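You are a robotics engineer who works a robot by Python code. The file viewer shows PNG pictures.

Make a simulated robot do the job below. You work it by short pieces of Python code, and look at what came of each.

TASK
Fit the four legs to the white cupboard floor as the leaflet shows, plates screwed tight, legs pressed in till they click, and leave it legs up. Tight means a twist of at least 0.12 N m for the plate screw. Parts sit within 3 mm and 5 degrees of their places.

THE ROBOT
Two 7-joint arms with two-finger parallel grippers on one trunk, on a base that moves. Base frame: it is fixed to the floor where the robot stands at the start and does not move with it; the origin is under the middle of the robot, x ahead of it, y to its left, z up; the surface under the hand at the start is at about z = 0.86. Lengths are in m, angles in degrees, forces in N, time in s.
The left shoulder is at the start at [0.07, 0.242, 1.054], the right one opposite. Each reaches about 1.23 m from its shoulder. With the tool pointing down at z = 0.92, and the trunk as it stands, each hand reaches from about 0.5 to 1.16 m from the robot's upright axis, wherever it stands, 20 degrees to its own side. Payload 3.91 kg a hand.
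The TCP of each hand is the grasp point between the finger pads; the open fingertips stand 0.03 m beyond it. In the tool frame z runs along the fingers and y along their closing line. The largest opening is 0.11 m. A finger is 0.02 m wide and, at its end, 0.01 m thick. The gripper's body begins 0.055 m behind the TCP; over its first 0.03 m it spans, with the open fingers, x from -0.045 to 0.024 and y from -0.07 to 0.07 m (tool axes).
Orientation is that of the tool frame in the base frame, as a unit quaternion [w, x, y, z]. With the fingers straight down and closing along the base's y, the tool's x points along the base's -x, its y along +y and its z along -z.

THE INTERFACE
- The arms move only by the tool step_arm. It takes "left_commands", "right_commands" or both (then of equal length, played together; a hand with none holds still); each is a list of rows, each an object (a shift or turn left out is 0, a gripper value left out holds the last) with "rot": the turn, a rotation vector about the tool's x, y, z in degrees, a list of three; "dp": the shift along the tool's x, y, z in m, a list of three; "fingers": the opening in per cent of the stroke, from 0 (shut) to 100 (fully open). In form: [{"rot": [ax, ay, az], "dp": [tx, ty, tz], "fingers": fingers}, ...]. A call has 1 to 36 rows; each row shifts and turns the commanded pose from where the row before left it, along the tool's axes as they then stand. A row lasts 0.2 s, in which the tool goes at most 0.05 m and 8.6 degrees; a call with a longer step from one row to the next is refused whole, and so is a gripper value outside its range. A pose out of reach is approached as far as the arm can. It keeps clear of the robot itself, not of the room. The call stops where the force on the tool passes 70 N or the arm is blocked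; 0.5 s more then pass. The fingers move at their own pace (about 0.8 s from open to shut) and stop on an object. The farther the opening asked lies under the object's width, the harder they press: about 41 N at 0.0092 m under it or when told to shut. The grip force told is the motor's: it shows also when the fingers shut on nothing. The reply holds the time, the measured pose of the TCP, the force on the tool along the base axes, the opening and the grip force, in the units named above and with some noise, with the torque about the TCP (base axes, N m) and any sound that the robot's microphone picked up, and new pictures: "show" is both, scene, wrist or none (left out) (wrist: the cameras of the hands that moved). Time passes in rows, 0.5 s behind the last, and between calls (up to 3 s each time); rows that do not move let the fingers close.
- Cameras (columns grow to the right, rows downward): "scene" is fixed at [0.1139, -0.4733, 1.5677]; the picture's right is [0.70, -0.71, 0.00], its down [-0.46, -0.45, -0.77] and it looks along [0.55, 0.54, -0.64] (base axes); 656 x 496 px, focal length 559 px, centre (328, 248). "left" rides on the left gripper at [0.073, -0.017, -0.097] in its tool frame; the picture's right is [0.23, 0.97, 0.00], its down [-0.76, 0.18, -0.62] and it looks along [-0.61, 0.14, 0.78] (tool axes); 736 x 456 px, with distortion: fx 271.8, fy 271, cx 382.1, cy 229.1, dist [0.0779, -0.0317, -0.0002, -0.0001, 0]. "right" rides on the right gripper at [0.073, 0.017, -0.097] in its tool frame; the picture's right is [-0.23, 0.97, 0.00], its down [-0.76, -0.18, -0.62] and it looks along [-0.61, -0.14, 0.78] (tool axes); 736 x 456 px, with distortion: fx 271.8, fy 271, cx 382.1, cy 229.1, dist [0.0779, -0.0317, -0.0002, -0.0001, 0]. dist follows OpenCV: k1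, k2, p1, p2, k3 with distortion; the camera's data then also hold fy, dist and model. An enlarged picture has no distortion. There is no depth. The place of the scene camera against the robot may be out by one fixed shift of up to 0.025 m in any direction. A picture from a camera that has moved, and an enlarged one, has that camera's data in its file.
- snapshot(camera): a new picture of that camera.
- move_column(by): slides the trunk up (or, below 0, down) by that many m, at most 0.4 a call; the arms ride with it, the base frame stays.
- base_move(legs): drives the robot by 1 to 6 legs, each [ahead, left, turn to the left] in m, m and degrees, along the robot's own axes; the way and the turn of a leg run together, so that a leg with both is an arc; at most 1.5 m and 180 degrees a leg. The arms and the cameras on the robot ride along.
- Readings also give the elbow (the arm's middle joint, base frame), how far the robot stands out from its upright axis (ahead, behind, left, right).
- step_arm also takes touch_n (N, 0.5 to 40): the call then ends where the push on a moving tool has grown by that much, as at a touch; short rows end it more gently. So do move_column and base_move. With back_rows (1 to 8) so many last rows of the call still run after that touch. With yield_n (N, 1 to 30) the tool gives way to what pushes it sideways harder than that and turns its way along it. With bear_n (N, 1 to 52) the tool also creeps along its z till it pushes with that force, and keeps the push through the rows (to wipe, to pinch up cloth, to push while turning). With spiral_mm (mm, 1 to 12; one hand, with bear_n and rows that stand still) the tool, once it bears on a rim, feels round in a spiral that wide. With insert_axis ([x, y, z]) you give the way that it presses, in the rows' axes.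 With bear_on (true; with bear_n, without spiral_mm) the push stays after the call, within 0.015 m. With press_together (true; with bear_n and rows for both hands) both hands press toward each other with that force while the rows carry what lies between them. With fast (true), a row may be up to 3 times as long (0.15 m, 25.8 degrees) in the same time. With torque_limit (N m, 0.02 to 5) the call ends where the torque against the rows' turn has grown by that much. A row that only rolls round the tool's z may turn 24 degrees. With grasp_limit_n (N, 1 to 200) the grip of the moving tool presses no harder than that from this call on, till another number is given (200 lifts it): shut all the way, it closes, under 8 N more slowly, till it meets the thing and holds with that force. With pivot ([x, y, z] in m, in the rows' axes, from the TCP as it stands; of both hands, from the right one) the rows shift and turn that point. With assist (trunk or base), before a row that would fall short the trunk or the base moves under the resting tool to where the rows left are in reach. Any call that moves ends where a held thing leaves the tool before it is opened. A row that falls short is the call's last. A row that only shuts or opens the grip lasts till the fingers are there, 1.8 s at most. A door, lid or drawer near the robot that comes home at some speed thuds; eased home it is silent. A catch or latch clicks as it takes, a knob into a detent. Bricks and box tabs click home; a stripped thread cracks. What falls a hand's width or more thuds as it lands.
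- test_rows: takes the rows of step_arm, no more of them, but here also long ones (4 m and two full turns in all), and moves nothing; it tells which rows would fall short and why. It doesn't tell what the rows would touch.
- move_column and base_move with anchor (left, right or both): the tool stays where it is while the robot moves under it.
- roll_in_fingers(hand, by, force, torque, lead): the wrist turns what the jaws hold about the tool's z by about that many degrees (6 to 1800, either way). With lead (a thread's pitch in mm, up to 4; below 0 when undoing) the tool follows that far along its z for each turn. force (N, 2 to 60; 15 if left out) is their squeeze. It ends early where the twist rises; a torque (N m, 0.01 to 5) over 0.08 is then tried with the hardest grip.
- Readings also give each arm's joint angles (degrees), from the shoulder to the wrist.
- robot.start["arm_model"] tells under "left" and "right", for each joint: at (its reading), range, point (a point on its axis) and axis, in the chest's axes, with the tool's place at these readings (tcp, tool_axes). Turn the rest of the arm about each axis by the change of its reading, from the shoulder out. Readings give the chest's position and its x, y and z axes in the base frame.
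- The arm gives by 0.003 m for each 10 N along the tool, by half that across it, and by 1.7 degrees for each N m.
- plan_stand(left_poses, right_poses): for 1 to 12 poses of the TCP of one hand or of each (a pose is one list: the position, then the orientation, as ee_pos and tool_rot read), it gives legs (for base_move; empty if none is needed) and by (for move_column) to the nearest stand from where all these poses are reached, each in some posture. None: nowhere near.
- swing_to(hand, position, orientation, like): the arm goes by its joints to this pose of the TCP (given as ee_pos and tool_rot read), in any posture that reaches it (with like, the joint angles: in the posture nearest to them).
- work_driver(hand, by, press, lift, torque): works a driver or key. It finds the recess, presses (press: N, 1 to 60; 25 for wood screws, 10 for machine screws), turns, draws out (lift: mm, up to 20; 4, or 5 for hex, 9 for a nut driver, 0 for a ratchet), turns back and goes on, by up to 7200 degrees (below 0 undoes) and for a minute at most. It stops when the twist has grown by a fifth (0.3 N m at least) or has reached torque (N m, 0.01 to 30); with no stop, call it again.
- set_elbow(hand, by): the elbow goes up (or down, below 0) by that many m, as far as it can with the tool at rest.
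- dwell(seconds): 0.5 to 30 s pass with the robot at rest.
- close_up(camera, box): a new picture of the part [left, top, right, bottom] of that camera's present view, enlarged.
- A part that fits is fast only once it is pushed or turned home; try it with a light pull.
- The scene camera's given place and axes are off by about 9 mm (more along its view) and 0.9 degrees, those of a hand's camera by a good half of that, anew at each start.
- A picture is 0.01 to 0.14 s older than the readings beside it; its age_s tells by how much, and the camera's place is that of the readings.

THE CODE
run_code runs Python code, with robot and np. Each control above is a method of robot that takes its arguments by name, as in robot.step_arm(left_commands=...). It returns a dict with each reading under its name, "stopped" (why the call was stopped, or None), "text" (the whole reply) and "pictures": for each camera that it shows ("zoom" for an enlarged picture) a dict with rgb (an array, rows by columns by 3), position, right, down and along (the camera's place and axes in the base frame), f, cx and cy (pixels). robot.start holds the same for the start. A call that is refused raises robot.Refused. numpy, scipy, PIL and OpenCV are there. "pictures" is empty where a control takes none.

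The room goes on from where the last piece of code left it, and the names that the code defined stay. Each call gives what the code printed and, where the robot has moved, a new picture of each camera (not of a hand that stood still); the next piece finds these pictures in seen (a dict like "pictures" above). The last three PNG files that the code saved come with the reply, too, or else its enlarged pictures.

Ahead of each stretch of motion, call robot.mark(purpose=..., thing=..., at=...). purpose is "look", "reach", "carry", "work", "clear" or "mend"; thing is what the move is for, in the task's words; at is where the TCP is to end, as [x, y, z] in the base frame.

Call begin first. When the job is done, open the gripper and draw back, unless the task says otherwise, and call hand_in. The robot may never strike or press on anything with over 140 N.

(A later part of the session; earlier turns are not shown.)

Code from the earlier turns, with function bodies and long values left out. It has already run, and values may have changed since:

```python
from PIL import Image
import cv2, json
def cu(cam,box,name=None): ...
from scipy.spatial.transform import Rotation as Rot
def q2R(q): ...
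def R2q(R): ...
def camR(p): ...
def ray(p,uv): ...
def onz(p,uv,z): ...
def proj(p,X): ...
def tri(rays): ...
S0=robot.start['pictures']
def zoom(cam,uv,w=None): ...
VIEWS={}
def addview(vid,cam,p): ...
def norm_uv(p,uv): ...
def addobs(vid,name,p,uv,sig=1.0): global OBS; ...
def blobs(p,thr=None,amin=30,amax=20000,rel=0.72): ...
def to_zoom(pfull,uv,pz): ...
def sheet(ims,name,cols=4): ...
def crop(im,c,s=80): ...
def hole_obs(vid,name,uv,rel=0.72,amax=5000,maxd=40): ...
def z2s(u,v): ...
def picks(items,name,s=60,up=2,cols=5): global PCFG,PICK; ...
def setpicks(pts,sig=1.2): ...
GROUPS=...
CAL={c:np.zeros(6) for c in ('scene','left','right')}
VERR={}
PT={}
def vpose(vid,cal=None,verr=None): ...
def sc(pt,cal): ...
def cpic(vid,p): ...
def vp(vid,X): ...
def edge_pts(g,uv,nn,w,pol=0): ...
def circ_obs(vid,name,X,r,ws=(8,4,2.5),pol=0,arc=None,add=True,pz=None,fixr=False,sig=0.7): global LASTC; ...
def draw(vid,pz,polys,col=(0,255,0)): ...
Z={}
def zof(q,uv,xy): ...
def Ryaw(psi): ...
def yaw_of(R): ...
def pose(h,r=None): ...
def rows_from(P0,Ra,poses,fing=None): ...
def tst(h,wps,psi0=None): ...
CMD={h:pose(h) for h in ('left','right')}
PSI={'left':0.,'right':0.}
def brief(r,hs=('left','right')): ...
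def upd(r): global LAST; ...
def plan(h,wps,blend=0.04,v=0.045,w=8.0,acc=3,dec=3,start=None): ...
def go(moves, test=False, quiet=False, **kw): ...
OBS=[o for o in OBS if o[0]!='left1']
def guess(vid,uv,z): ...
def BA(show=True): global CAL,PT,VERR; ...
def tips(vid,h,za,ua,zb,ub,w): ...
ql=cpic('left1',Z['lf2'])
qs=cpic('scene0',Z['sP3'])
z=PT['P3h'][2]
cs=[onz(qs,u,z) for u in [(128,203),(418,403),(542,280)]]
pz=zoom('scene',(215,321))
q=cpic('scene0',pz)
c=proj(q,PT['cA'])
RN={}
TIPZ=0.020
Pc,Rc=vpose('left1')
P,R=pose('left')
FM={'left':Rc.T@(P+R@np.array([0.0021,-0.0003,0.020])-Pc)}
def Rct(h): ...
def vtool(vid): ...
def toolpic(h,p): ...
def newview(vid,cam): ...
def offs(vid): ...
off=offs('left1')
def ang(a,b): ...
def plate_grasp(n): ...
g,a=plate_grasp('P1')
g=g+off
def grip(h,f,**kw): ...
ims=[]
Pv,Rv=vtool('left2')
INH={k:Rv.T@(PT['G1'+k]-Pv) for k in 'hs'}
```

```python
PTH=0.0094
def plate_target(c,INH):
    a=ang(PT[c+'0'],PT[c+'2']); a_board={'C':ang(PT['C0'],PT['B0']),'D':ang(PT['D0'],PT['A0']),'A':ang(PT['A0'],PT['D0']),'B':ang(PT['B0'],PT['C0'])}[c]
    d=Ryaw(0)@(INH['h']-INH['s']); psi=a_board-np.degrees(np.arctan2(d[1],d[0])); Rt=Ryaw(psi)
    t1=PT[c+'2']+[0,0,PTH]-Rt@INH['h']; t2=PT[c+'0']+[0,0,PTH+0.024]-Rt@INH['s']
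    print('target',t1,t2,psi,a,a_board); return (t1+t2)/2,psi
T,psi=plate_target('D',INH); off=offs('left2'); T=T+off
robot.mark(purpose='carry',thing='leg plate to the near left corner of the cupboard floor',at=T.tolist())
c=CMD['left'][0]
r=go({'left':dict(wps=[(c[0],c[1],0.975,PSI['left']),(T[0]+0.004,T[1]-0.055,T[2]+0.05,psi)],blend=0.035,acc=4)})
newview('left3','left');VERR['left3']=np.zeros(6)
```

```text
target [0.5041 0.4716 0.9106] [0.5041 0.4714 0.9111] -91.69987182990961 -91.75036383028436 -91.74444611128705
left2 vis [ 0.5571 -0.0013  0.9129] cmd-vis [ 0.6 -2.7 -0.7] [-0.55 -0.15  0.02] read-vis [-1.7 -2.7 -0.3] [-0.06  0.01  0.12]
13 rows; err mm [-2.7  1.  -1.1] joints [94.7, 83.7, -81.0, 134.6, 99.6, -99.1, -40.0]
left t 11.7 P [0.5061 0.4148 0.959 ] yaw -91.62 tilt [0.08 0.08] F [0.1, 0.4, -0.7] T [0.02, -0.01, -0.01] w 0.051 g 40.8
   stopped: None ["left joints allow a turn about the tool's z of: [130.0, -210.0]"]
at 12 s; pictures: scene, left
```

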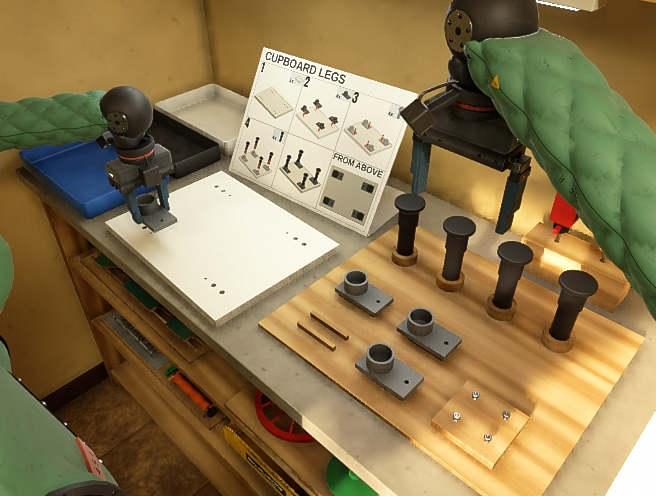

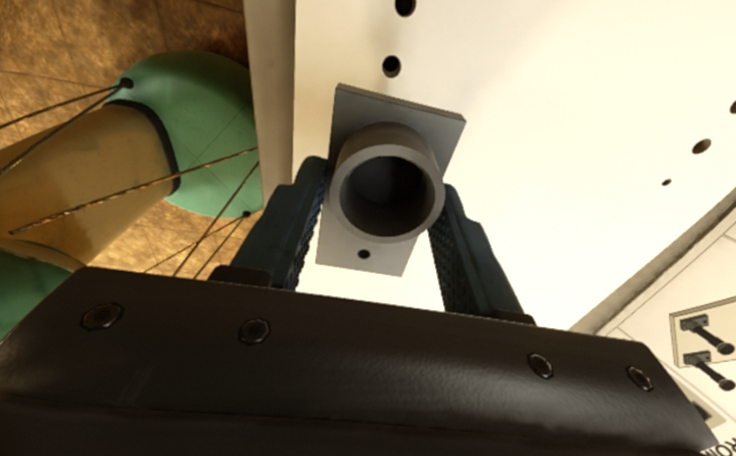

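```python
ims=[]
for n,uv,rr in (('D1',(391.5,66),0.005),('C1',(702,146),0.005),('C2',(666.5,182),0.0025)): ims.append(circ_obs('left3',n,guess('left3',uv,PT[n][2]),rr,pol=1,ws=(10,5,3,2.5)))
ims.append(circ_obs('left3','D0',guess('left3',(405.5,4),PT['D0'][2]),0.005,pol=1,ws=(10,5,3,2.5),add=False))
def inhand(vid,INH):
    Pv,Rv=vtool(vid); out={}; ims=[]
    for k,rr in (('h',0.0035),('s',0.0175)):
        ims.append(circ_obs(vid,'inh'+k,Pv+Rv@INH[k],rr,pol=1,add=False,ws=(15,8,4,2.5))); out[k]=Rv.T@(LASTC[0]-Pv)
    print(out); return out,ims
BA(['D0','D1','D2','C1']); off=offs('left3'); offs('left2')
Pv,Rv=vtool('left2'); INH={k:Rv.T@(PT['G1'+k]-Pv) for k in 'hs'}; print(INH)
INH,i2=inhand('left3',INH); sheet(ims+i2,'a.png',3)
T,psi=plate_target('D',INH)
Image.fromarray(zoom('scene',(150,215))['rgb']).save('b.png')
```

```text
left3 D1 [0.5047 0.4615 0.8881] r 0.0051 med 0.19
left3 C1 [0.7022 0.4555 0.8881] r 0.0051 med 0.02
left3 C2 [0.7015 0.4298 0.8881] r 0.0028 med 0.01
left3 D0 [0.5054 0.4872 0.8881] r 0.0051 med 0.13
cost 12.0 rms 0.17 []
scene [-13.7  -4.2  -7.7] [1.16 0.05 0.4 ]
left [0.8 4.  2.7] [-0.1   0.14  0.22]
right [-2.8  3.6  4. ] [-0.2  -0.34  0.08]
left1 [ 0.  -0.6 -0.8] [ 0.05 -0.01 -0.08]
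left2 [-0.3  0.8  0.4] [-0.06 -0.02  0.02]
left3 [-0.3  0.4  0.1] [-0.01 -0.02  0.01]
C1 [0.704  0.4535 0.8861] [1.3 1.3 2.5]
D0 [0.5054 0.4857 0.8861] [1.1 1.4 2.5]
D1 [0.5047 0.4599 0.886 ] [1.1 1.3 2.4]
D2 [0.5038 0.4339 0.8861] [1.1 1.3 2.5]
left3 vis [0.5069 0.4166 0.9588] cmd-vis [ 1.9 -2.8  1.3] [-0.03 -0.05  0.02] read-vis [-0.8 -1.8  0.2] [ 0.05 -0.13  0.09]
left2 vis [ 0.5573 -0.002   0.9119] cmd-vis [ 0.4 -2.   0.3] [-0.57 -0.16  0.  ] read-vis [-1.9 -2.   0.7] [-0.08  0.    0.1 ]
{'h': array([-0.0399, -0.0001,  0.0137]), 's': array([ 0.0123,  0.    , -0.0099])}
left3 inhh [0.5056 0.3767 0.9451] r 0.0037 med 0.23
left3 inhs [0.5073 0.4288 0.9687] r 0.018 med 0.15
{'h': array([-0.0399, -0.0001,  0.0137]), 's': array([ 0.0122,  0.    , -0.0099])}
target [0.5051 0.4738 0.9092] [0.5051 0.4735 0.9096] -91.71044296884786 -91.84348253658379 -91.83756143178165
at 12 s; pictures: a.png, b.png
```

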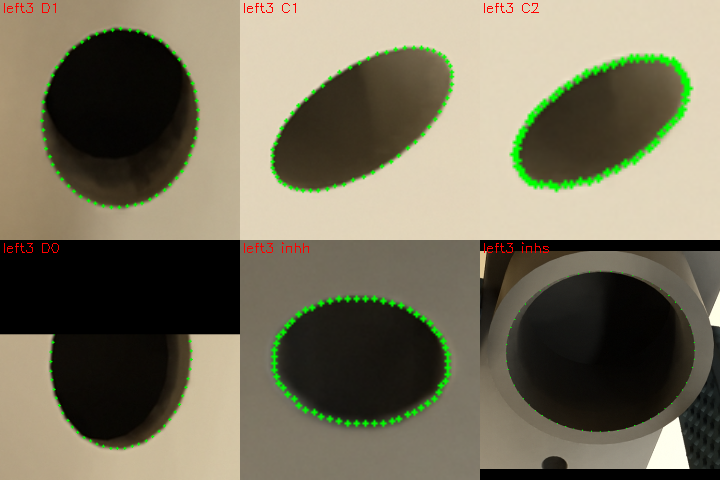

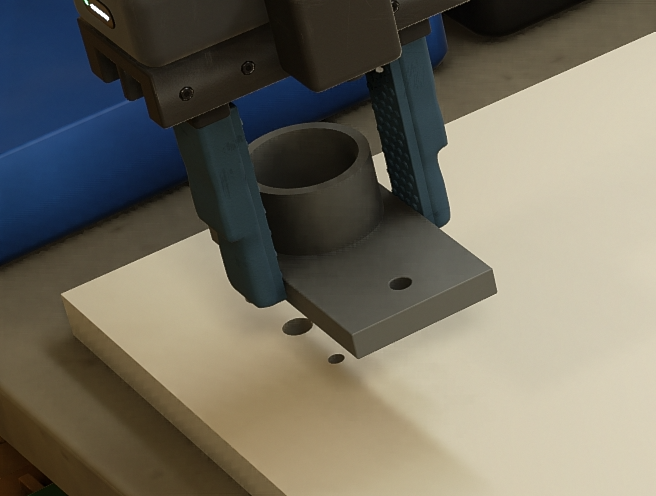

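```python
def corner_obs(vid,name,X,d1,d2,L=0.02,ws=(25,10,4,2.5),add=True,sig=0.7):
    v=VIEWS[vid]; d1=d1/np.linalg.norm(d1); d2=d2/np.linalg.norm(d2)
    pz=zoom(v['cam'],vp(vid,X+(d1+d2)*L*0.2)); q=cpic(vid,pz); g=cv2.GaussianBlur(pz['rgb'].astype(np.float32),(0,0),0.9); Hh,W=g.shape[:2]
    c=proj(q,X); ds=[proj(q,X+d*L)-c for d in(d1,d2)]; im=pz['rgb'].copy()
    for w in ws:
        A=[];b=[];E=[]
        for i,d in enumerate(ds):
            ln=np.linalg.norm(d); u=d/ln; n=np.array([u[1],-u[0]]); n*=np.sign(n@ds[1-i])
            uv=c+np.linspace(max(5,w),max(ln,w+25),50)[:,None]*u; uv=uv[(uv[:,0]>2)&(uv[:,0]<W-3)&(uv[:,1]>2)&(uv[:,1]<Hh-3)]
            e,st=edge_pts(g,uv,np.tile(n,(len(uv),1)),w,1)
            if w<5:
                l=cv2.fitLine(e.astype(np.float32),cv2.DIST_HUBER,0,0.01,0.01).ravel(); u2=l[:2]*np.sign(l[:2]@u); ds[i]=u2*ln; n=np.array([u2[1],-u2[0]])
            A.append(n); b.append(np.median(e@n)); E.append(e)
        c=np.linalg.solve(A,b)
    for e in np.vstack(E)[::3]: cv2.circle(im,(int(round(e[0])),int(round(e[1]))),1,(0,255,0),-1)
    cv2.circle(im,(int(round(c[0])),int(round(c[1]))),2,(255,0,0),-1)
    if add: addobs(vid,name,pz,c,sig)
    print(vid,name,onz(q,c,X[2]),((onz(q,c,X[2])-X)*1000).round(1))
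    cr=crop(im,c,120); cv2.putText(cr,vid+' '+name,(2,12),0,0.45,(255,0,0),1); return cr
NB={'cA':('cB','cD'),'cB':('cA','cC'),'cC':('cB','cD'),'cD':('cA','cC')}
def bcorner(vid,n,**k): return corner_obs(vid,n,PT[n],PT[NB[n][0]]-PT[n],PT[NB[n][1]]-PT[n],**k)
ims=[bcorner('scene0',n,ws=(4,2.5)) for n in NB]
off=np.array([0.0015,-0.0025,0.001]); Tc=T+off
r=go({'left':dict(wps=[(Tc[0],Tc[1],Tc[2]+0.028,psi),(Tc[0],Tc[1],Tc[2]+0.014,psi)],v=0.025,blend=0.012)})
newview('left4','left');VERR['left4']=VERR['left3'].copy()
print({n:vp('left4',PT[n]).round() for n in ('cD','C0','C1','C2')})
sheet(ims,'a.png',4)
```

```text
scene0 cA [0.4445 0.1378 0.8861] [-0.2  0.1  0. ]
scene0 cB [0.7435 0.1284 0.886 ] [0. 0. 0.]
scene0 cC [0.7564 0.5281 0.8861] [-0.1 -0.2  0. ]
scene0 cD [0.4572 0.5375 0.8861] [0.1 0.3 0. ]
5 rows; err mm [-3.   0.7 -0.7] joints [90.8, 89.6, -82.0, 132.7, 95.6, -96.2, -48.2]
left t 13.9 P [0.5036 0.4718 0.9237] yaw -91.62 tilt [0.08 0.08] F [0.6, -0.9, 0.2] T [-0.01, 0.03, -0.02] w 0.051 g 40.8
   stopped: None ["left joints allow a turn about the tool's z of: [120.0, -220.0]"]
{'cD': array([286., -12.]), 'C0': array([712., 219.]), 'C1': array([674., 250.]), 'C2': array([642., 277.])}
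at 14 s; pictures: scene, left, a.png
```

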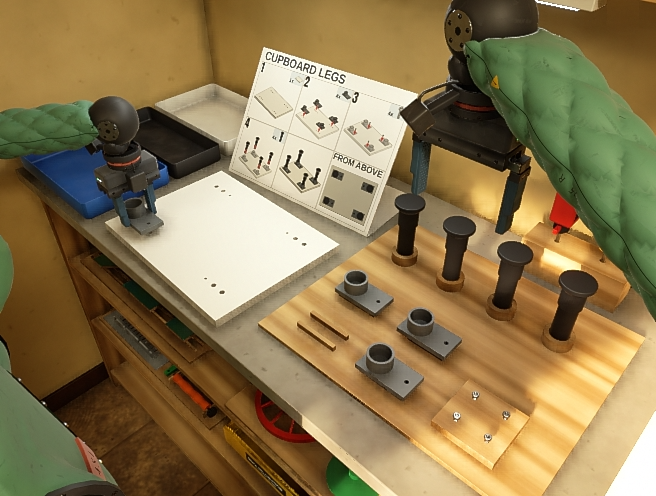

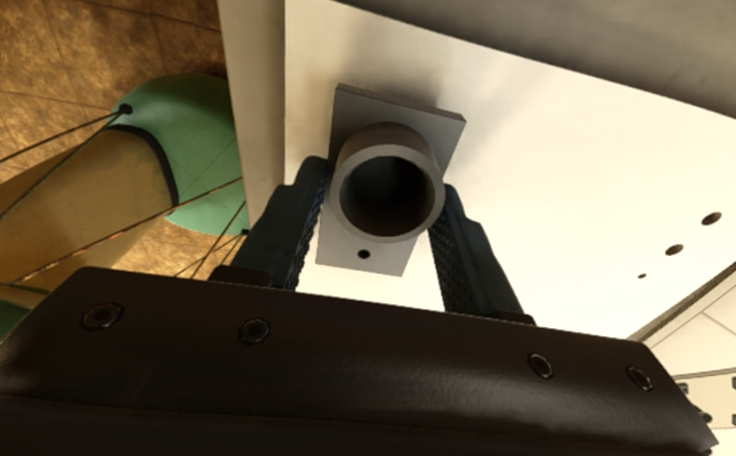

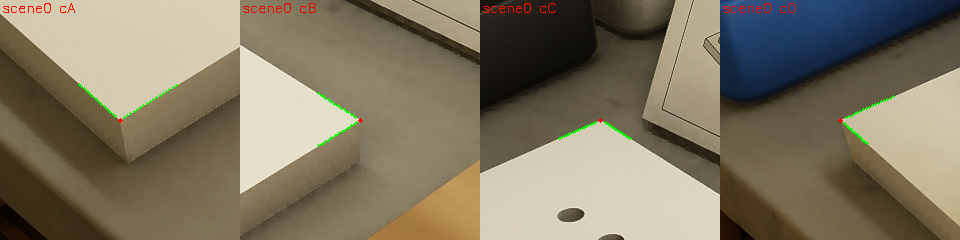

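```python
ims=[bcorner('left4','cD',L=0.04,sig=1.0)]
for n,rr in (('C0',0.0051),('C1',0.0051),('C2',0.0028)): ims.append(circ_obs('left4',n,PT[n],rr,pol=1,ws=(10,5,3,2.5)))
Pv,Rv=vtool('left4'); PT['T1h']=Pv+Rv@INH['h']
ims.append(circ_obs('left4','T1h',PT['T1h'],0.0036,pol=1)); ims.append(circ_obs('scene0','T1h',PT['T1h'],0.0036,pol=1,ws=(5,3,2.5)))
sheet(ims,'a.png',3)
BA(['D0','D2','T1h']); offs('left3'); off=offs('left4')
Pv,Rv=vtool('left2'); INH={k:Rv.T@(PT['G1'+k]-Pv) for k in 'hs'}; print(INH)
Pv,Rv=vtool('left4'); print(Rv.T@(PT['T1h']-Pv))
T,psi=plate_target('D',INH); print('to go',(T-Pv)*1000)
```

```text
left4 cD [0.457  0.5375 0.8861] [-0.1  0.3  0. ]
left4 C0 [0.7046 0.4797 0.8861] r 0.0052 med 0.01
left4 C1 [0.7038 0.4538 0.8861] r 0.0051 med 0.18
left4 C2 [0.7031 0.4278 0.8861] r 0.0028 med 0.02
left4 T1h [0.5034 0.4332 0.9107] r 0.0037 med 0.24
scene0 T1h [0.5037 0.4334 0.9107] r 0.0035 med 0.01
cost 12.3 rms 0.16 []
scene [-13.9  -4.   -8.7] [1.15 0.08 0.39]
left [0.8 4.2 3. ] [-0.07  0.12  0.21]
right [-3.1  3.7  3.9] [-0.22 -0.36  0.07]
left2 [-0.3  0.7  0.5] [-0.06 -0.02  0.01]
left3 [-0.3  0.2 -0. ] [-0.01 -0.01 -0.  ]
left4 [-0.1  0.3  0.1] [ 0.01 -0.03  0.04]
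D0 [0.5055 0.4857 0.8856] [1.  1.2 2.3]
D2 [0.5038 0.4338 0.8856] [1.  1.2 2.3]
T1h [0.5036 0.4331 0.9104] [0.9 1.1 2.3]
left3 vis [0.5069 0.4165 0.9586] cmd-vis [ 1.8 -2.7  1.5] [-0.03 -0.05 -0.01] read-vis [-0.8 -1.7  0.4] [ 0.05 -0.13  0.07]
left4 vis [0.5049 0.473  0.9243] cmd-vis [ 1.7 -1.9  0.1] [-0.13 -0.11 -0.03] read-vis [-1.3 -1.2 -0.6] [-0.05 -0.2   0.06]
{'h': array([-0.04  , -0.0001,  0.0139]), 's': array([ 0.0122,  0.    , -0.0097])}
[-0.04   -0.0001  0.0138]
target [0.5051 0.4738 0.9089] [0.5051 0.4735 0.9093] -91.66771852628787 -91.84525450522865 -91.83932914839326
to go [  0.2463   0.6769 -15.1987]
at 14 s; pictures: a.png
```

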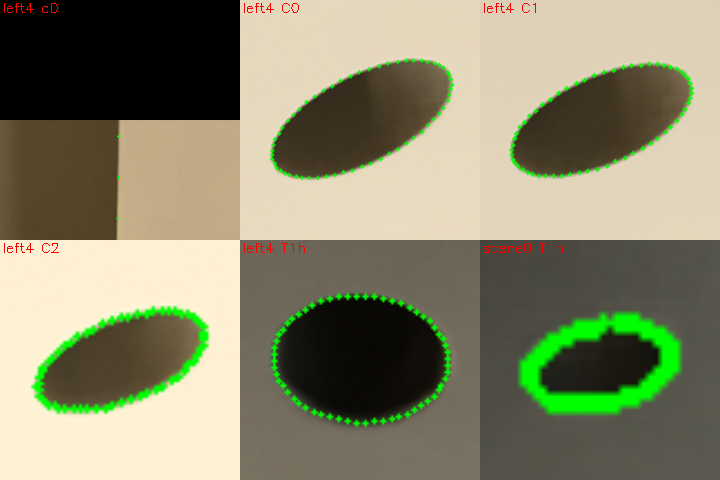

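```python
Tc=T+off
r=go({'left':dict(wps=[(Tc[0],Tc[1],Tc[2]+0.012,psi),(Tc[0],Tc[1],Tc[2]-0.003,psi)],v=0.003,blend=0.001,acc=1,dec=1)},touch_n=8)
print('seat reading z should be about',T[2]-0.0006)
```

```text
7 rows; err mm [-0.7  0.7  3.8] joints [89.4, 89.7, -82.6, 132.7, 94.3, -94.9, -48.5]
left t 15.9 P [0.5061 0.4725 0.91  ] yaw -91.62 tilt [-0.08  0.08] F [-1.9, -0.1, 0.3] T [0.03, 0.05, -0.01] w 0.051 g 41.1
   stopped: stopped in row 7 (left hand): the force on the tool changed by as much as was asked; the commanded pose now lies on the row's line, as far along as the tool got ["left joints allow a turn about the tool's z of: [120.0, -220.0]", "stopped in row 7 (left hand): the force on the tool changed by as much as was asked; the commanded pose now lies on the row's line, as far along as the tool got"]
seat reading z should be about 0.9084929905247424
at 16 s; pictures: scene, left
```

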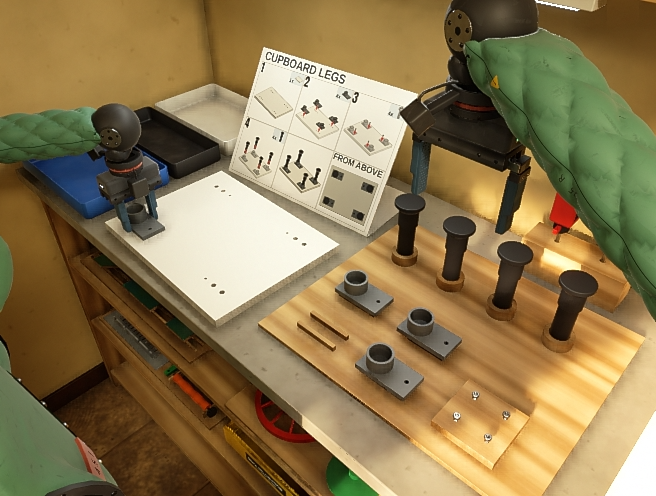

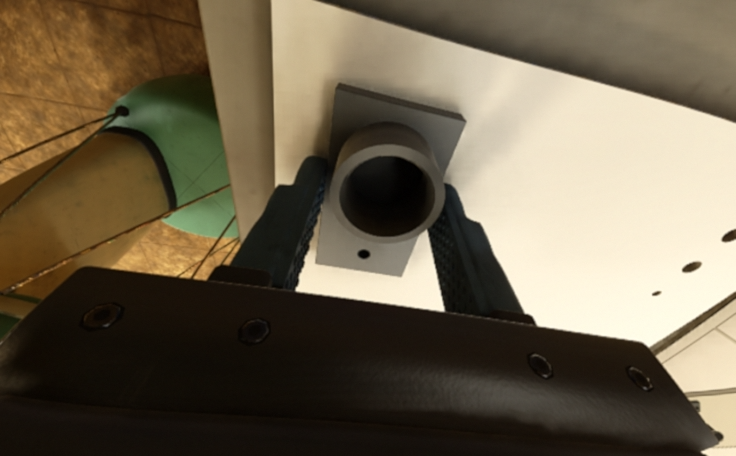

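```python
CMD['left']=(np.r_[Tc[:2],0.9096],Ryaw(psi))
newview('left5','left');VERR['left5']=VERR['left4'].copy()
ims=[bcorner('left5','cD',L=0.04,sig=1.0)]
for n,rr in (('C1',0.0051),('C2',0.0028)): ims.append(circ_obs('left5',n,PT[n],rr,pol=1,ws=(10,5,3,2.5)))
Pv,Rv=vtool('left5'); PT['Dh']=Pv+Rv@INH['h']; PT['Ds']=Pv+Rv@INH['s']
ims.append(circ_obs('left5','Dh',PT['Dh'],0.0036,pol=1)); ims.append(circ_obs('scene0','Dh',PT['D2']+[0,0,PTH],0.0036,pol=1,ws=(5,3,2.5)))
sheet(ims,'a.png',3)
BA(['D0','D2','Dh']); off=offs('left5')
Image.fromarray(zoom('scene',(143,225),70)['rgb']).save('b.png');Image.fromarray(zoom('left',(400,110),160)['rgb']).save('c.png')
```

```text
left5 cD [0.4573 0.537  0.8856] [ 0.1 -0.4  0. ]
left5 C1 [0.7057 0.4519 0.8856] r 0.0052 med 0.16
left5 C2 [0.7049 0.4258 0.8856] r 0.0028 med 0.02
left5 Dh [0.5043 0.4333 0.896 ] r 0.0037 med 0.24
scene0 Dh [0.5049 0.4352 0.895 ] r 0.0035 med 0.18
cost 12.7 rms 0.15 []
scene [-13.9  -4.   -8.6] [1.15 0.08 0.39]
left [0.8 4.3 3. ] [-0.05  0.1   0.18]
right [-3.1  3.7  3.9] [-0.22 -0.36  0.07]
left3 [-0.3  0.3 -0.1] [-0.02 -0.01  0.01]
left4 [-0.1  0.3  0.1] [-0.01 -0.02  0.07]
left5 [ 0.  -0.2  0.1] [ 0.04 -0.03 -0.09]
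D0 [0.5055 0.4856 0.8856] [1.  1.2 2.3]
D2 [0.5038 0.4337 0.8856] [0.9 1.1 2.3]
Dh [0.5043 0.434  0.8959] [0.9 1.1 2.3]
left5 vis [0.5056 0.4738 0.9096] cmd-vis [ 1.2 -2.   0. ] [-0.06 -0.08  0.03] read-vis [ 0.5 -1.3  0.4] [0.02 0.   0.08]
at 16 s; pictures: a.png, b.png, c.png
```

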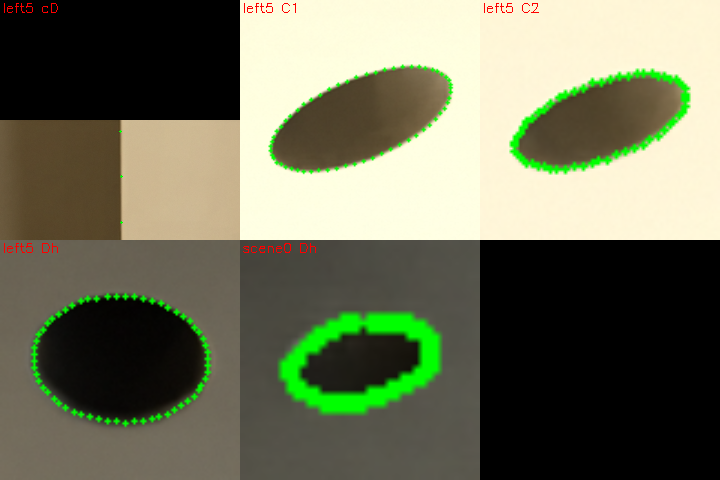

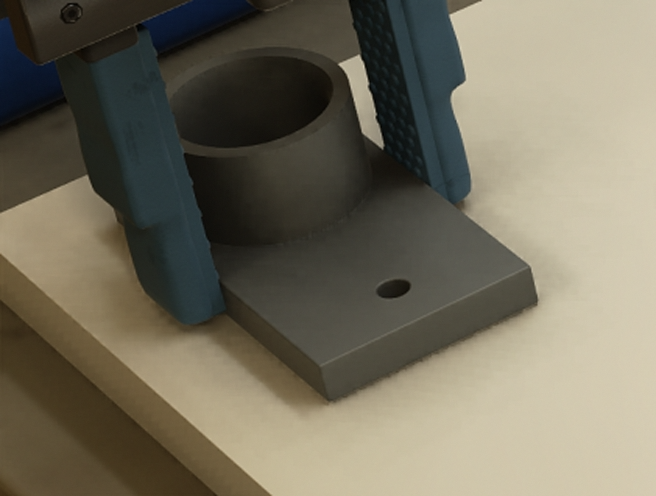

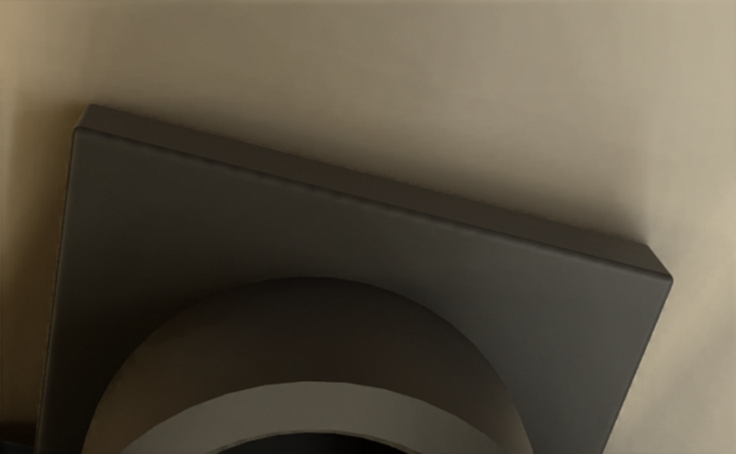

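```python
PTH=0.010
OBS=[o for o in OBS if o[1]!='Dh']
def plate_grasp(n):
    s,hh=PT[n+'s'],PT[n+'h']; u=(hh-s)*[1,1,0]; u/=np.linalg.norm(u)
    g=s+0.013*u; g[2]=hh[2]-0.0068+TIPZ; return g,ang(s,hh)
c=CMD['left'][0]
robot.mark(purpose='clear',thing='near left leg plate',at=[c[0],c[1],0.975])
r=grip('left',68)
g,a=plate_grasp('P2'); g=g+offs('left2')
robot.mark(purpose='reach',thing='far left leg plate',at=g.tolist())
r=go({'left':dict(wps=[(c[0],c[1],0.985,PSI['left']),(g[0],g[1],0.995,a),(*g,a)],blend=0.04,dec=5)})
r=grip('left',0)
newview('left6','left');VERR['left6']=VERR['left2'].copy()
ims=[circ_obs('scene0','x',PT['D2']+[0,0,PTH],0.0036,pol=1,ws=(5,3,2.5),add=False)]
INH0=INH
INH,i2=inhand('left6',INH0); sheet(ims+i2,'a.png',3); offs('left6')
Image.fromarray(zoom('scene',(362,290))['rgb']).save('b.png')
```

```text
left t 16.6 P [0.506  0.4714 0.9102] yaw -91.62 tilt [-0.08 -0.08] F [-0.1, -1.0, 0.8] T [-0.01, 0.0, -0.03] w 0.0749 g 0.1
   stopped: None ['left_mean force: [-0.35, 0.12, 0.1]', 'right_mean force: [0.01, 0.06, -0.11]', "left joints allow a turn about the tool's z of: [120.0, -220.0]"]
left2 vis [ 0.5573 -0.0023  0.9117] cmd-vis [ 0.4 -1.7  0.4] [-0.56 -0.16 -0.01] read-vis [-1.9 -1.7  0.9] [-0.08  0.    0.1 ]
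17 rows; err mm [-1.5 -1.1 -1.4] joints [91.6, 30.6, -85.7, 113.4, 92.9, -94.2, -6.2]
left t 21.1 P [ 0.6613 -0.0043  0.9096] yaw -89.03 tilt [-0.25  0.24] F [0.2, 0.5, 0.2] T [-0.02, 0.02, 0.0] w 0.0749 g 0.2
   stopped: None ["left joints allow a turn about the tool's z of: [160.0, -180.0]"]
left t 22.4 P [ 0.6621 -0.0052  0.9094] yaw -89.03 tilt [-0.25  0.4 ] F [-0.6, 0.1, -0.4] T [-0.01, 0.03, 0.01] w 0.0509 g 41.2
   stopped: None ['left_mean force: [-0.23, -0.07, 0.23]', 'right_mean force: [0.05, -0.15, 0.11]', "left joints allow a turn about the tool's z of: [160.0, -180.0]"]
scene0 x [0.5041 0.4338 0.8956] r 0.0035 med 0.21
left6 inhh [ 0.6635 -0.0437  0.8959] r 0.0037 med 0.24
left6 inhs [0.6629 0.0091 0.9197] r 0.0185 med 0.01
{'h': array([-0.0408,  0.0003,  0.0139]), 's': array([ 0.0121,  0.0002, -0.0097])}
left6 vis [ 0.6628 -0.0029  0.9099] cmd-vis [-0.  -0.2  1.1] [-0.17 -0.3   0.1 ] read-vis [-0.7 -2.3 -0.5] [ 0.24 -0.05  0.29]
at 22 s; pictures: scene, left, a.png, b.png
```

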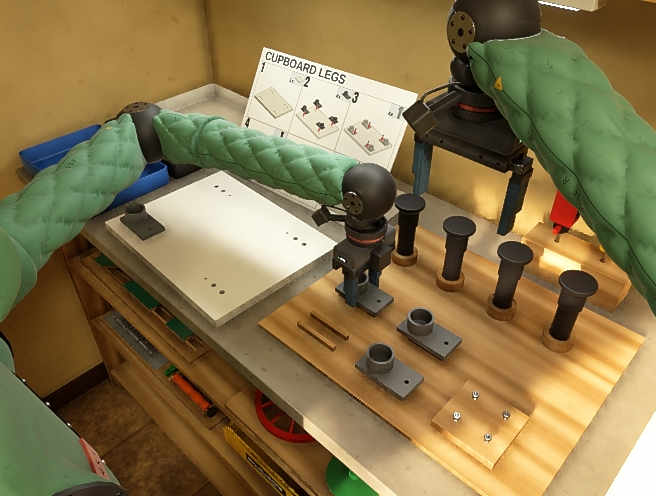

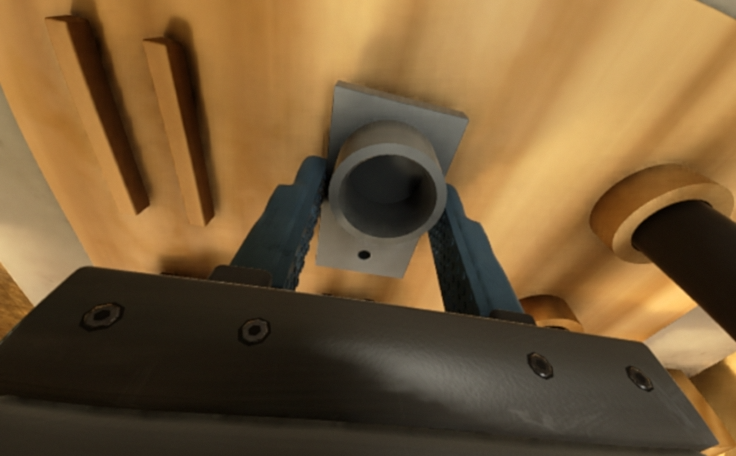

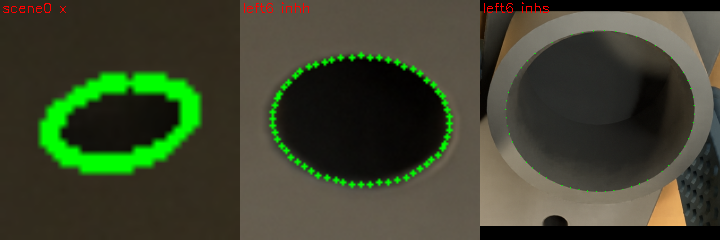

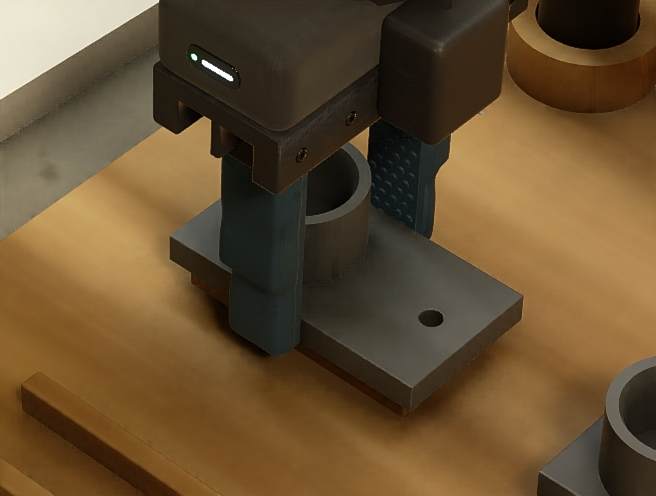

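```python
circ_obs('scene0','x',PT['P3s'],0.018,pol=1,add=False); RS=LASTC[1]; print(RS,np.linalg.norm((PT['P3s']-PT['P3h'])[:2]),np.linalg.norm((PT['A0']-PT['A2'])[:2]))
def inhand2(vid,INH):
    h=VIEWS[vid]['cam']; Pv,Rv=vtool(vid); cam=Rv.T@(vpose(vid)[0]-Pv)
    im1=circ_obs(vid,'inhs',Pv+Rv@INH['s'],RS,pol=1,add=False,ws=(25,15,8,4,2.5)); s=cam+(Rv.T@(LASTC[0]-Pv)-cam)*RS/LASTC[1]
    im2=circ_obs(vid,'inhh',Pv+Rv@(INH['h']+s-INH['s']),0.0036,pol=1,add=False,ws=(15,8,4,2.5)); hh=Rv.T@(LASTC[0]-Pv)
    out={'h':hh,'s':s}; print(out); return out,[im1,im2]
INH,_=inhand2('left6',INH0)
T,psi=plate_target('C',INH); Tc=T+[0.0013,-0.002,0.0005]; c=CMD['left'][0]
robot.mark(purpose='carry',thing='leg plate to the far left corner of the cupboard floor',at=Tc.tolist())
r=go({'left':dict(wps=[(c[0],c[1],0.965,PSI['left']),(Tc[0],Tc[1],0.965,psi),(Tc[0],Tc[1],Tc[2]+0.015,psi)],blend=0.03,acc=4,dec=5)})
newview('left7','left');VERR['left7']=np.zeros(6)
print({n:vp('left7',PT[n]).round() for n in ('cD','cC','B0','D2')})
```

```text
scene0 x [ 0.5594 -0.1297  0.9215] r 0.0179 med 0.01
0.017884852239593213 0.05196143158570368 0.05206593828907681
left6 inhs [0.6629 0.0091 0.9197] r 0.0185 med 0.02
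left6 inhh [ 0.663  -0.0409  0.8988] r 0.0036 med 0.17
{'h': array([-0.038 , -0.0001,  0.011 ]), 's': array([ 0.0139, -0.0003, -0.0127])}
target [0.7049 0.4653 0.9067] [0.7048 0.4654 0.907 ] -91.99215504761433 -91.75631203929574 -91.82529943491507
16 rows; err mm [-1.2 -1.7  1.1] joints [90.2, 70.5, -83.0, 108.9, 92.1, -96.6, -53.4]
left t 26.8 P [0.7049 0.4617 0.9234] yaw -91.94 tilt [-0.16  0.  ] F [-0.2, 0.4, -0.5] T [-0.01, -0.03, 0.03] w 0.0509 g 40.9
   stopped: None ["left joints allow a turn about the tool's z of: [110.0, -220.0]"]
{'cD': array([3275., 1787.]), 'cC': array([533.,  51.]), 'B0': array([325., 390.]), 'D2': array([-19., 155.])}
at 27 s; pictures: scene, left, 188_zoom.png, 189_zoom.png, 190_zoom.png
```

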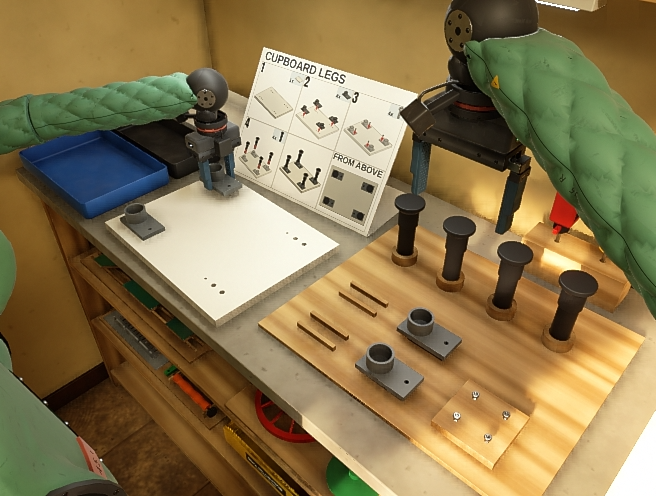

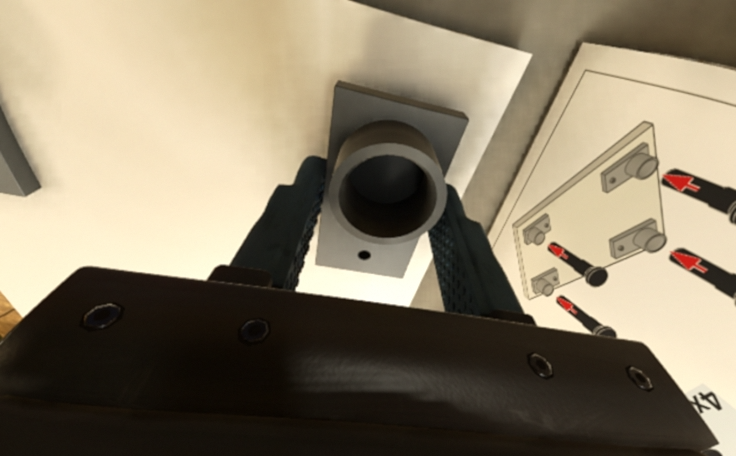

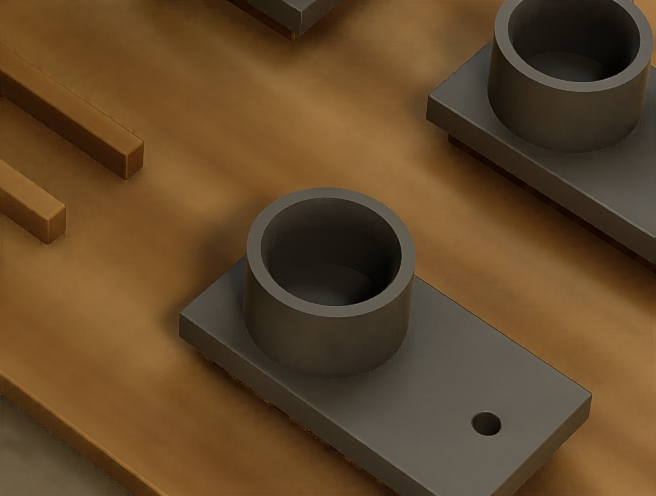

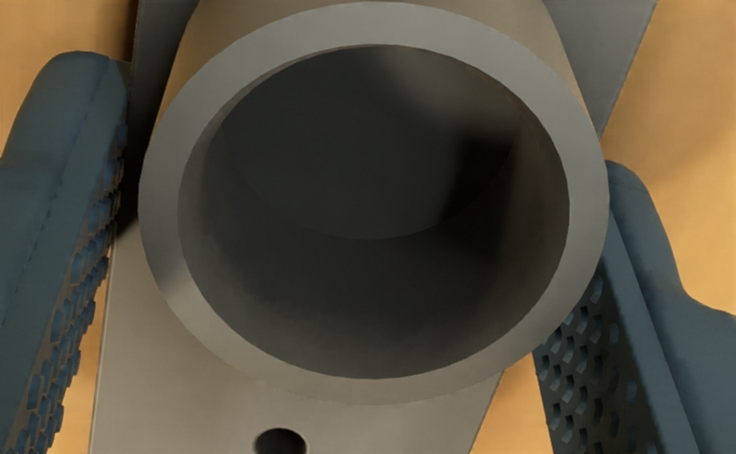

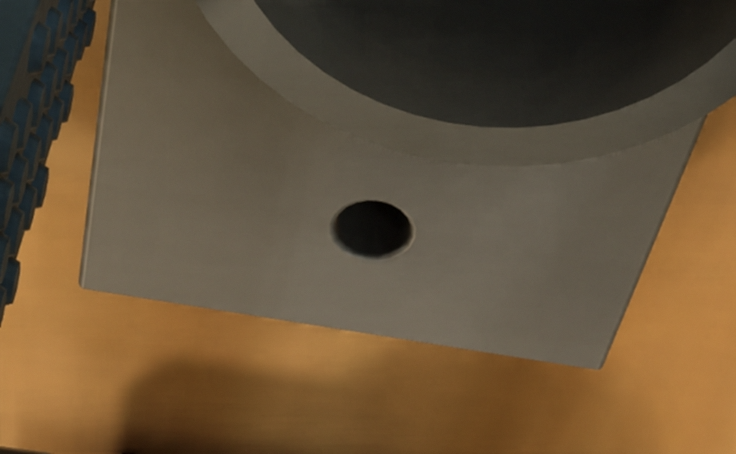

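```python
def hover_check(vid,tag,c,INH,corners=(),holes=(),sock=True):
    ims=[bcorner(vid,n,L=0.03) for n in corners]
    for n in holes: ims.append(circ_obs(vid,n,PT[n],0.0028 if n[1]=='2' else 0.0051,pol=1,ws=(15,8,4,2.5)))
    Pv,Rv=vtool(vid)
    for k,rr in (('h',0.0036),('s',0.018))[:2 if sock else 1]:
        PT[tag+k]=Pv+Rv@INH[k]
        ims.append(circ_obs(vid,tag+k,PT[tag+k],rr,pol=1)); ims.append(circ_obs('scene0',tag+k,PT[tag+k],rr,pol=1,ws=(6,4,3,2.5)))
    sheet(ims,'a.png',4)
    BA([c+'0',c+'2',tag+'h',tag+'s']); offs(vid); Pv,Rv=vtool(vid)
    print('in hand',Rv.T@(PT[tag+'h']-Pv))
    d=PT[c+'2']+[0,0,PTH]-PT[tag+'h']; print('to go h',d*1000)
    if sock: d2=PT[c+'0']+[0,0,PTH+0.024]-PT[tag+'s']; print('to go s',d2*1000); d=0.25*d+0.75*d2
    return d
d=hover_check('left7','T2','C',INH,['cC'])
```

```text
left7 cC [0.7572 0.5271 0.8856] [ 0.5 -1.   0. ]
left7 T2h [0.704  0.4261 0.9126] r 0.0037 med 0.22
scene0 T2h [0.7028 0.4245 0.9126] r 0.0034 med 0.03
left7 T2s [0.7058 0.478  0.9363] r 0.0179 med 0.1
scene0 T2s [0.7046 0.4766 0.9363] r 0.0178 med 0.05
cost 12.9 rms 0.15 []
scene [-14.4  -4.1  -8.5] [1.15 0.1  0.41]
left [0.8 4.2 3. ] [-0.06  0.09  0.21]
right [-3.1  3.5  3.8] [-0.22 -0.38  0.09]
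left4 [0.  0.5 0.1] [-0.02 -0.04  0.07]
left5 [-0.  -0.2  0.2] [ 0.02  0.01 -0.05]
left7 [-0.  -0.5 -0.2] [ 0.03  0.   -0.05]
C0 [0.705  0.4791 0.8858] [1.  1.  2.3]
C2 [0.7034 0.4272 0.8858] [1.  1.  2.3]
T2h [0.7039 0.4259 0.9115] [1.  1.3 2.3]
T2s [0.7057 0.4781 0.9352] [1.  1.2 2.3]
left7 vis [0.7053 0.4648 0.9234] cmd-vis [ 0.9 -1.4 -1.1] [-0.11 -0.18 -0.05] read-vis [-0.4 -3.1 -0. ] [-0.1  -0.02 -0.01]
in hand [-0.0389 -0.0001  0.0119]
to go h [ -0.4496   1.2888 -15.6808]
to go s [ -0.6278   1.0088 -15.4265]
at 27 s; pictures: a.png
```

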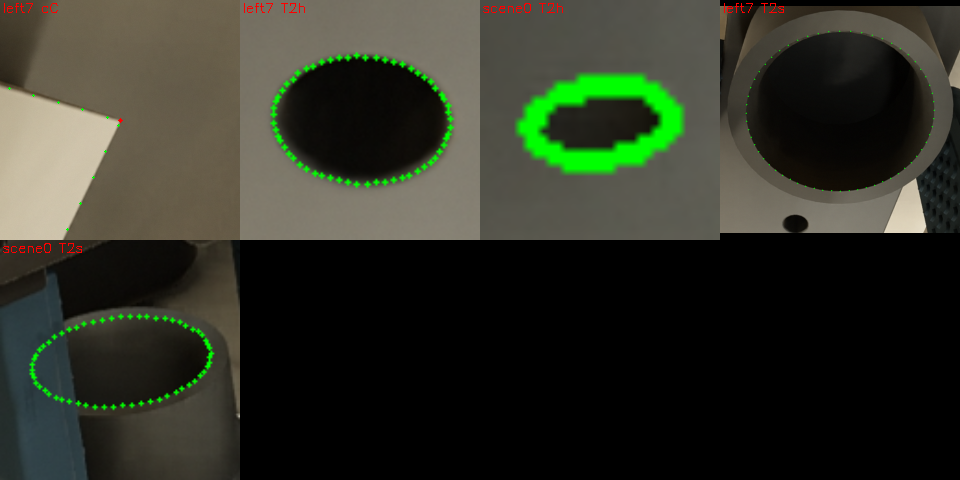

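```python
def seat(h,d,psi,touch=8,over=0.003):
    z0=pose(h)[0][2]; c=CMD[h][0]; Tc=c+d
    r=go({h:dict(wps=[(Tc[0],Tc[1],c[2]-0.0025,psi),(Tc[0],Tc[1],Tc[2]-over,psi)],v=0.003,blend=0.001,acc=1,dec=1)},touch_n=touch)
    dz=pose(h)[0][2]-z0; print('went down',dz*1000,'of',d[2]*1000)
    if r['stopped']: CMD[h]=(np.r_[Tc[:2],pose(h)[0][2]],Ryaw(psi))
    return r
r=seat('left',d,psi)
Image.fromarray(zoom('scene',vp('scene0',PT['C1']+[0,0,0.01]),70)['rgb']).save('b.png')
circ_obs('scene0','x',PT['C2']+[0,0,PTH],0.0036,pol=1,ws=(5,3,2.5),add=False); print((LASTC[0]-PT['C2'])*1000)
```

```text
7 rows; err mm [-1.5 -0.5  4.5] joints [89.0, 70.8, -83.2, 109.1, 91.2, -95.4, -53.5]
left t 28.5 P [0.7041 0.464  0.9084] yaw -91.94 tilt [-0.08  0.08] F [1.0, 2.3, 7.1] T [0.02, -0.18, 0.11] w 0.0509 g 40.8
   stopped: None ["left joints allow a turn about the tool's z of: [110.0, -220.0]"]
went down -15.000000000000014 of -15.490110195463203
scene0 x [0.7038 0.4274 0.8958] r 0.0035 med 0.01
[ 0.3765  0.2435 10.    ]
at 29 s; pictures: scene, left, b.png
```

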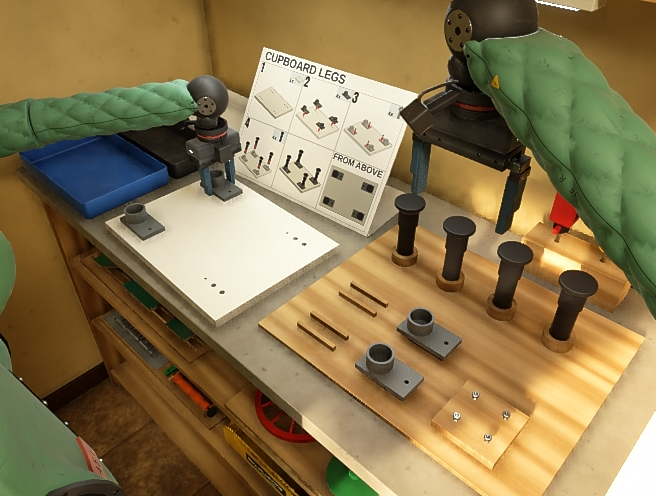

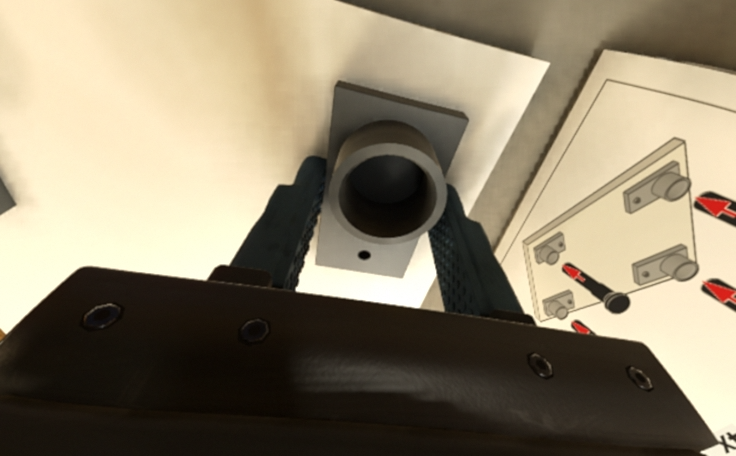

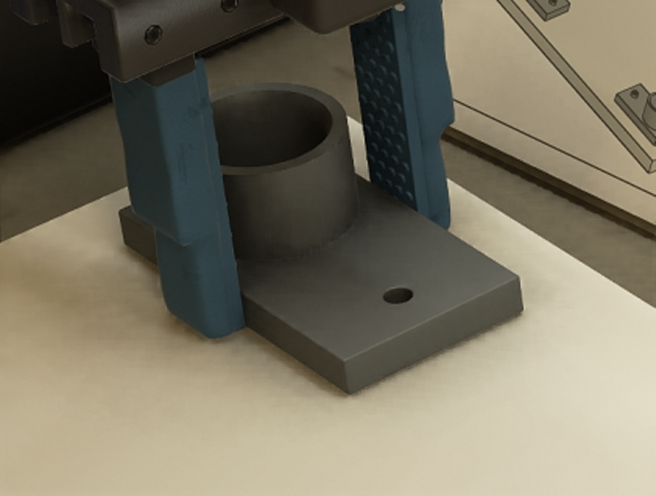

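```python
c=CMD['left'][0]; park=(0.61,0.66,1.10,-90,-22,0,0)
robot.mark(purpose='clear',thing='far left leg plate',at=list(park[:3]))
r=go({'left':dict(wps=[(c[0],c[1],c[2]+0.0025,PSI['left'])],acc=1,dec=1,fingers=68,hold=2)})
g,a=plate_grasp('P3'); print(g,a)
robot.mark(purpose='reach',thing='near right leg plate',at=g.tolist())
r=go({'left':dict(wps=[(c[0],c[1],0.99,PSI['left']),park],fingers=100,fat=0.4),'right':dict(wps=[(g[0],g[1],1.07,a),(g[0],g[1],0.99,a)],fingers=68,blend=0.05)})
print(r['left_elbow'])
newview('right1','right');VERR['right1']=np.zeros(6); newview('left8','left');VERR['left8']=np.zeros(6)
```

```text
3 rows; err mm [-2.4 -0.6  1.1] joints [89.0, 70.8, -83.1, 109.1, 91.3, -95.4, -53.6]
left t 29.2 P [0.7032 0.4639 0.9075] yaw -91.94 tilt [-0.16  0.  ] F [-0.8, 0.2, 1.5] T [0.0, -0.06, -0.03] w 0.0746 g 0.0
   stopped: None ['left_mean force: [-0.01, -0.08, 3.46]', 'right_mean force: [-0.27, 0.15, 0.03]', "left joints allow a turn about the tool's z of: [110.0, -220.0]"]
[ 0.5593 -0.1426  0.9107] -89.37509300066043
15 rows; err mm [-3.3  0.2 -0.3] joints [96.5, 85.5, -71.8, 95.9, 115.6, -108.3, -70.7]
15 rows; err mm [-1.9 -1.2  0.6] joints [112.6, 49.4, -98.2, 130.2, -73.2, 87.5, -11.3]
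left t 33.4 P [0.6067 0.6602 1.0997] yaw -90.12 tilt [  0.14 -21.17] F [-0.1, 0.4, -0.8] T [-0.01, -0.04, 0.01] w 0.1098 g 0.1
right t 33.4 P [ 0.5574 -0.1438  0.9906] yaw -89.43 tilt [-0.08 -0.08] F [-0.7, -0.2, 0.3] T [0.01, -0.03, -0.01] w 0.075 g 0.1
   stopped: None ["left joints allow a turn about the tool's z of: [100.0, -240.0]", "right joints allow a turn about the tool's z of: [200.0, -160.0]"]
[0.1461, 0.7786, 1.0757]
at 33 s; pictures: scene, right, left
```

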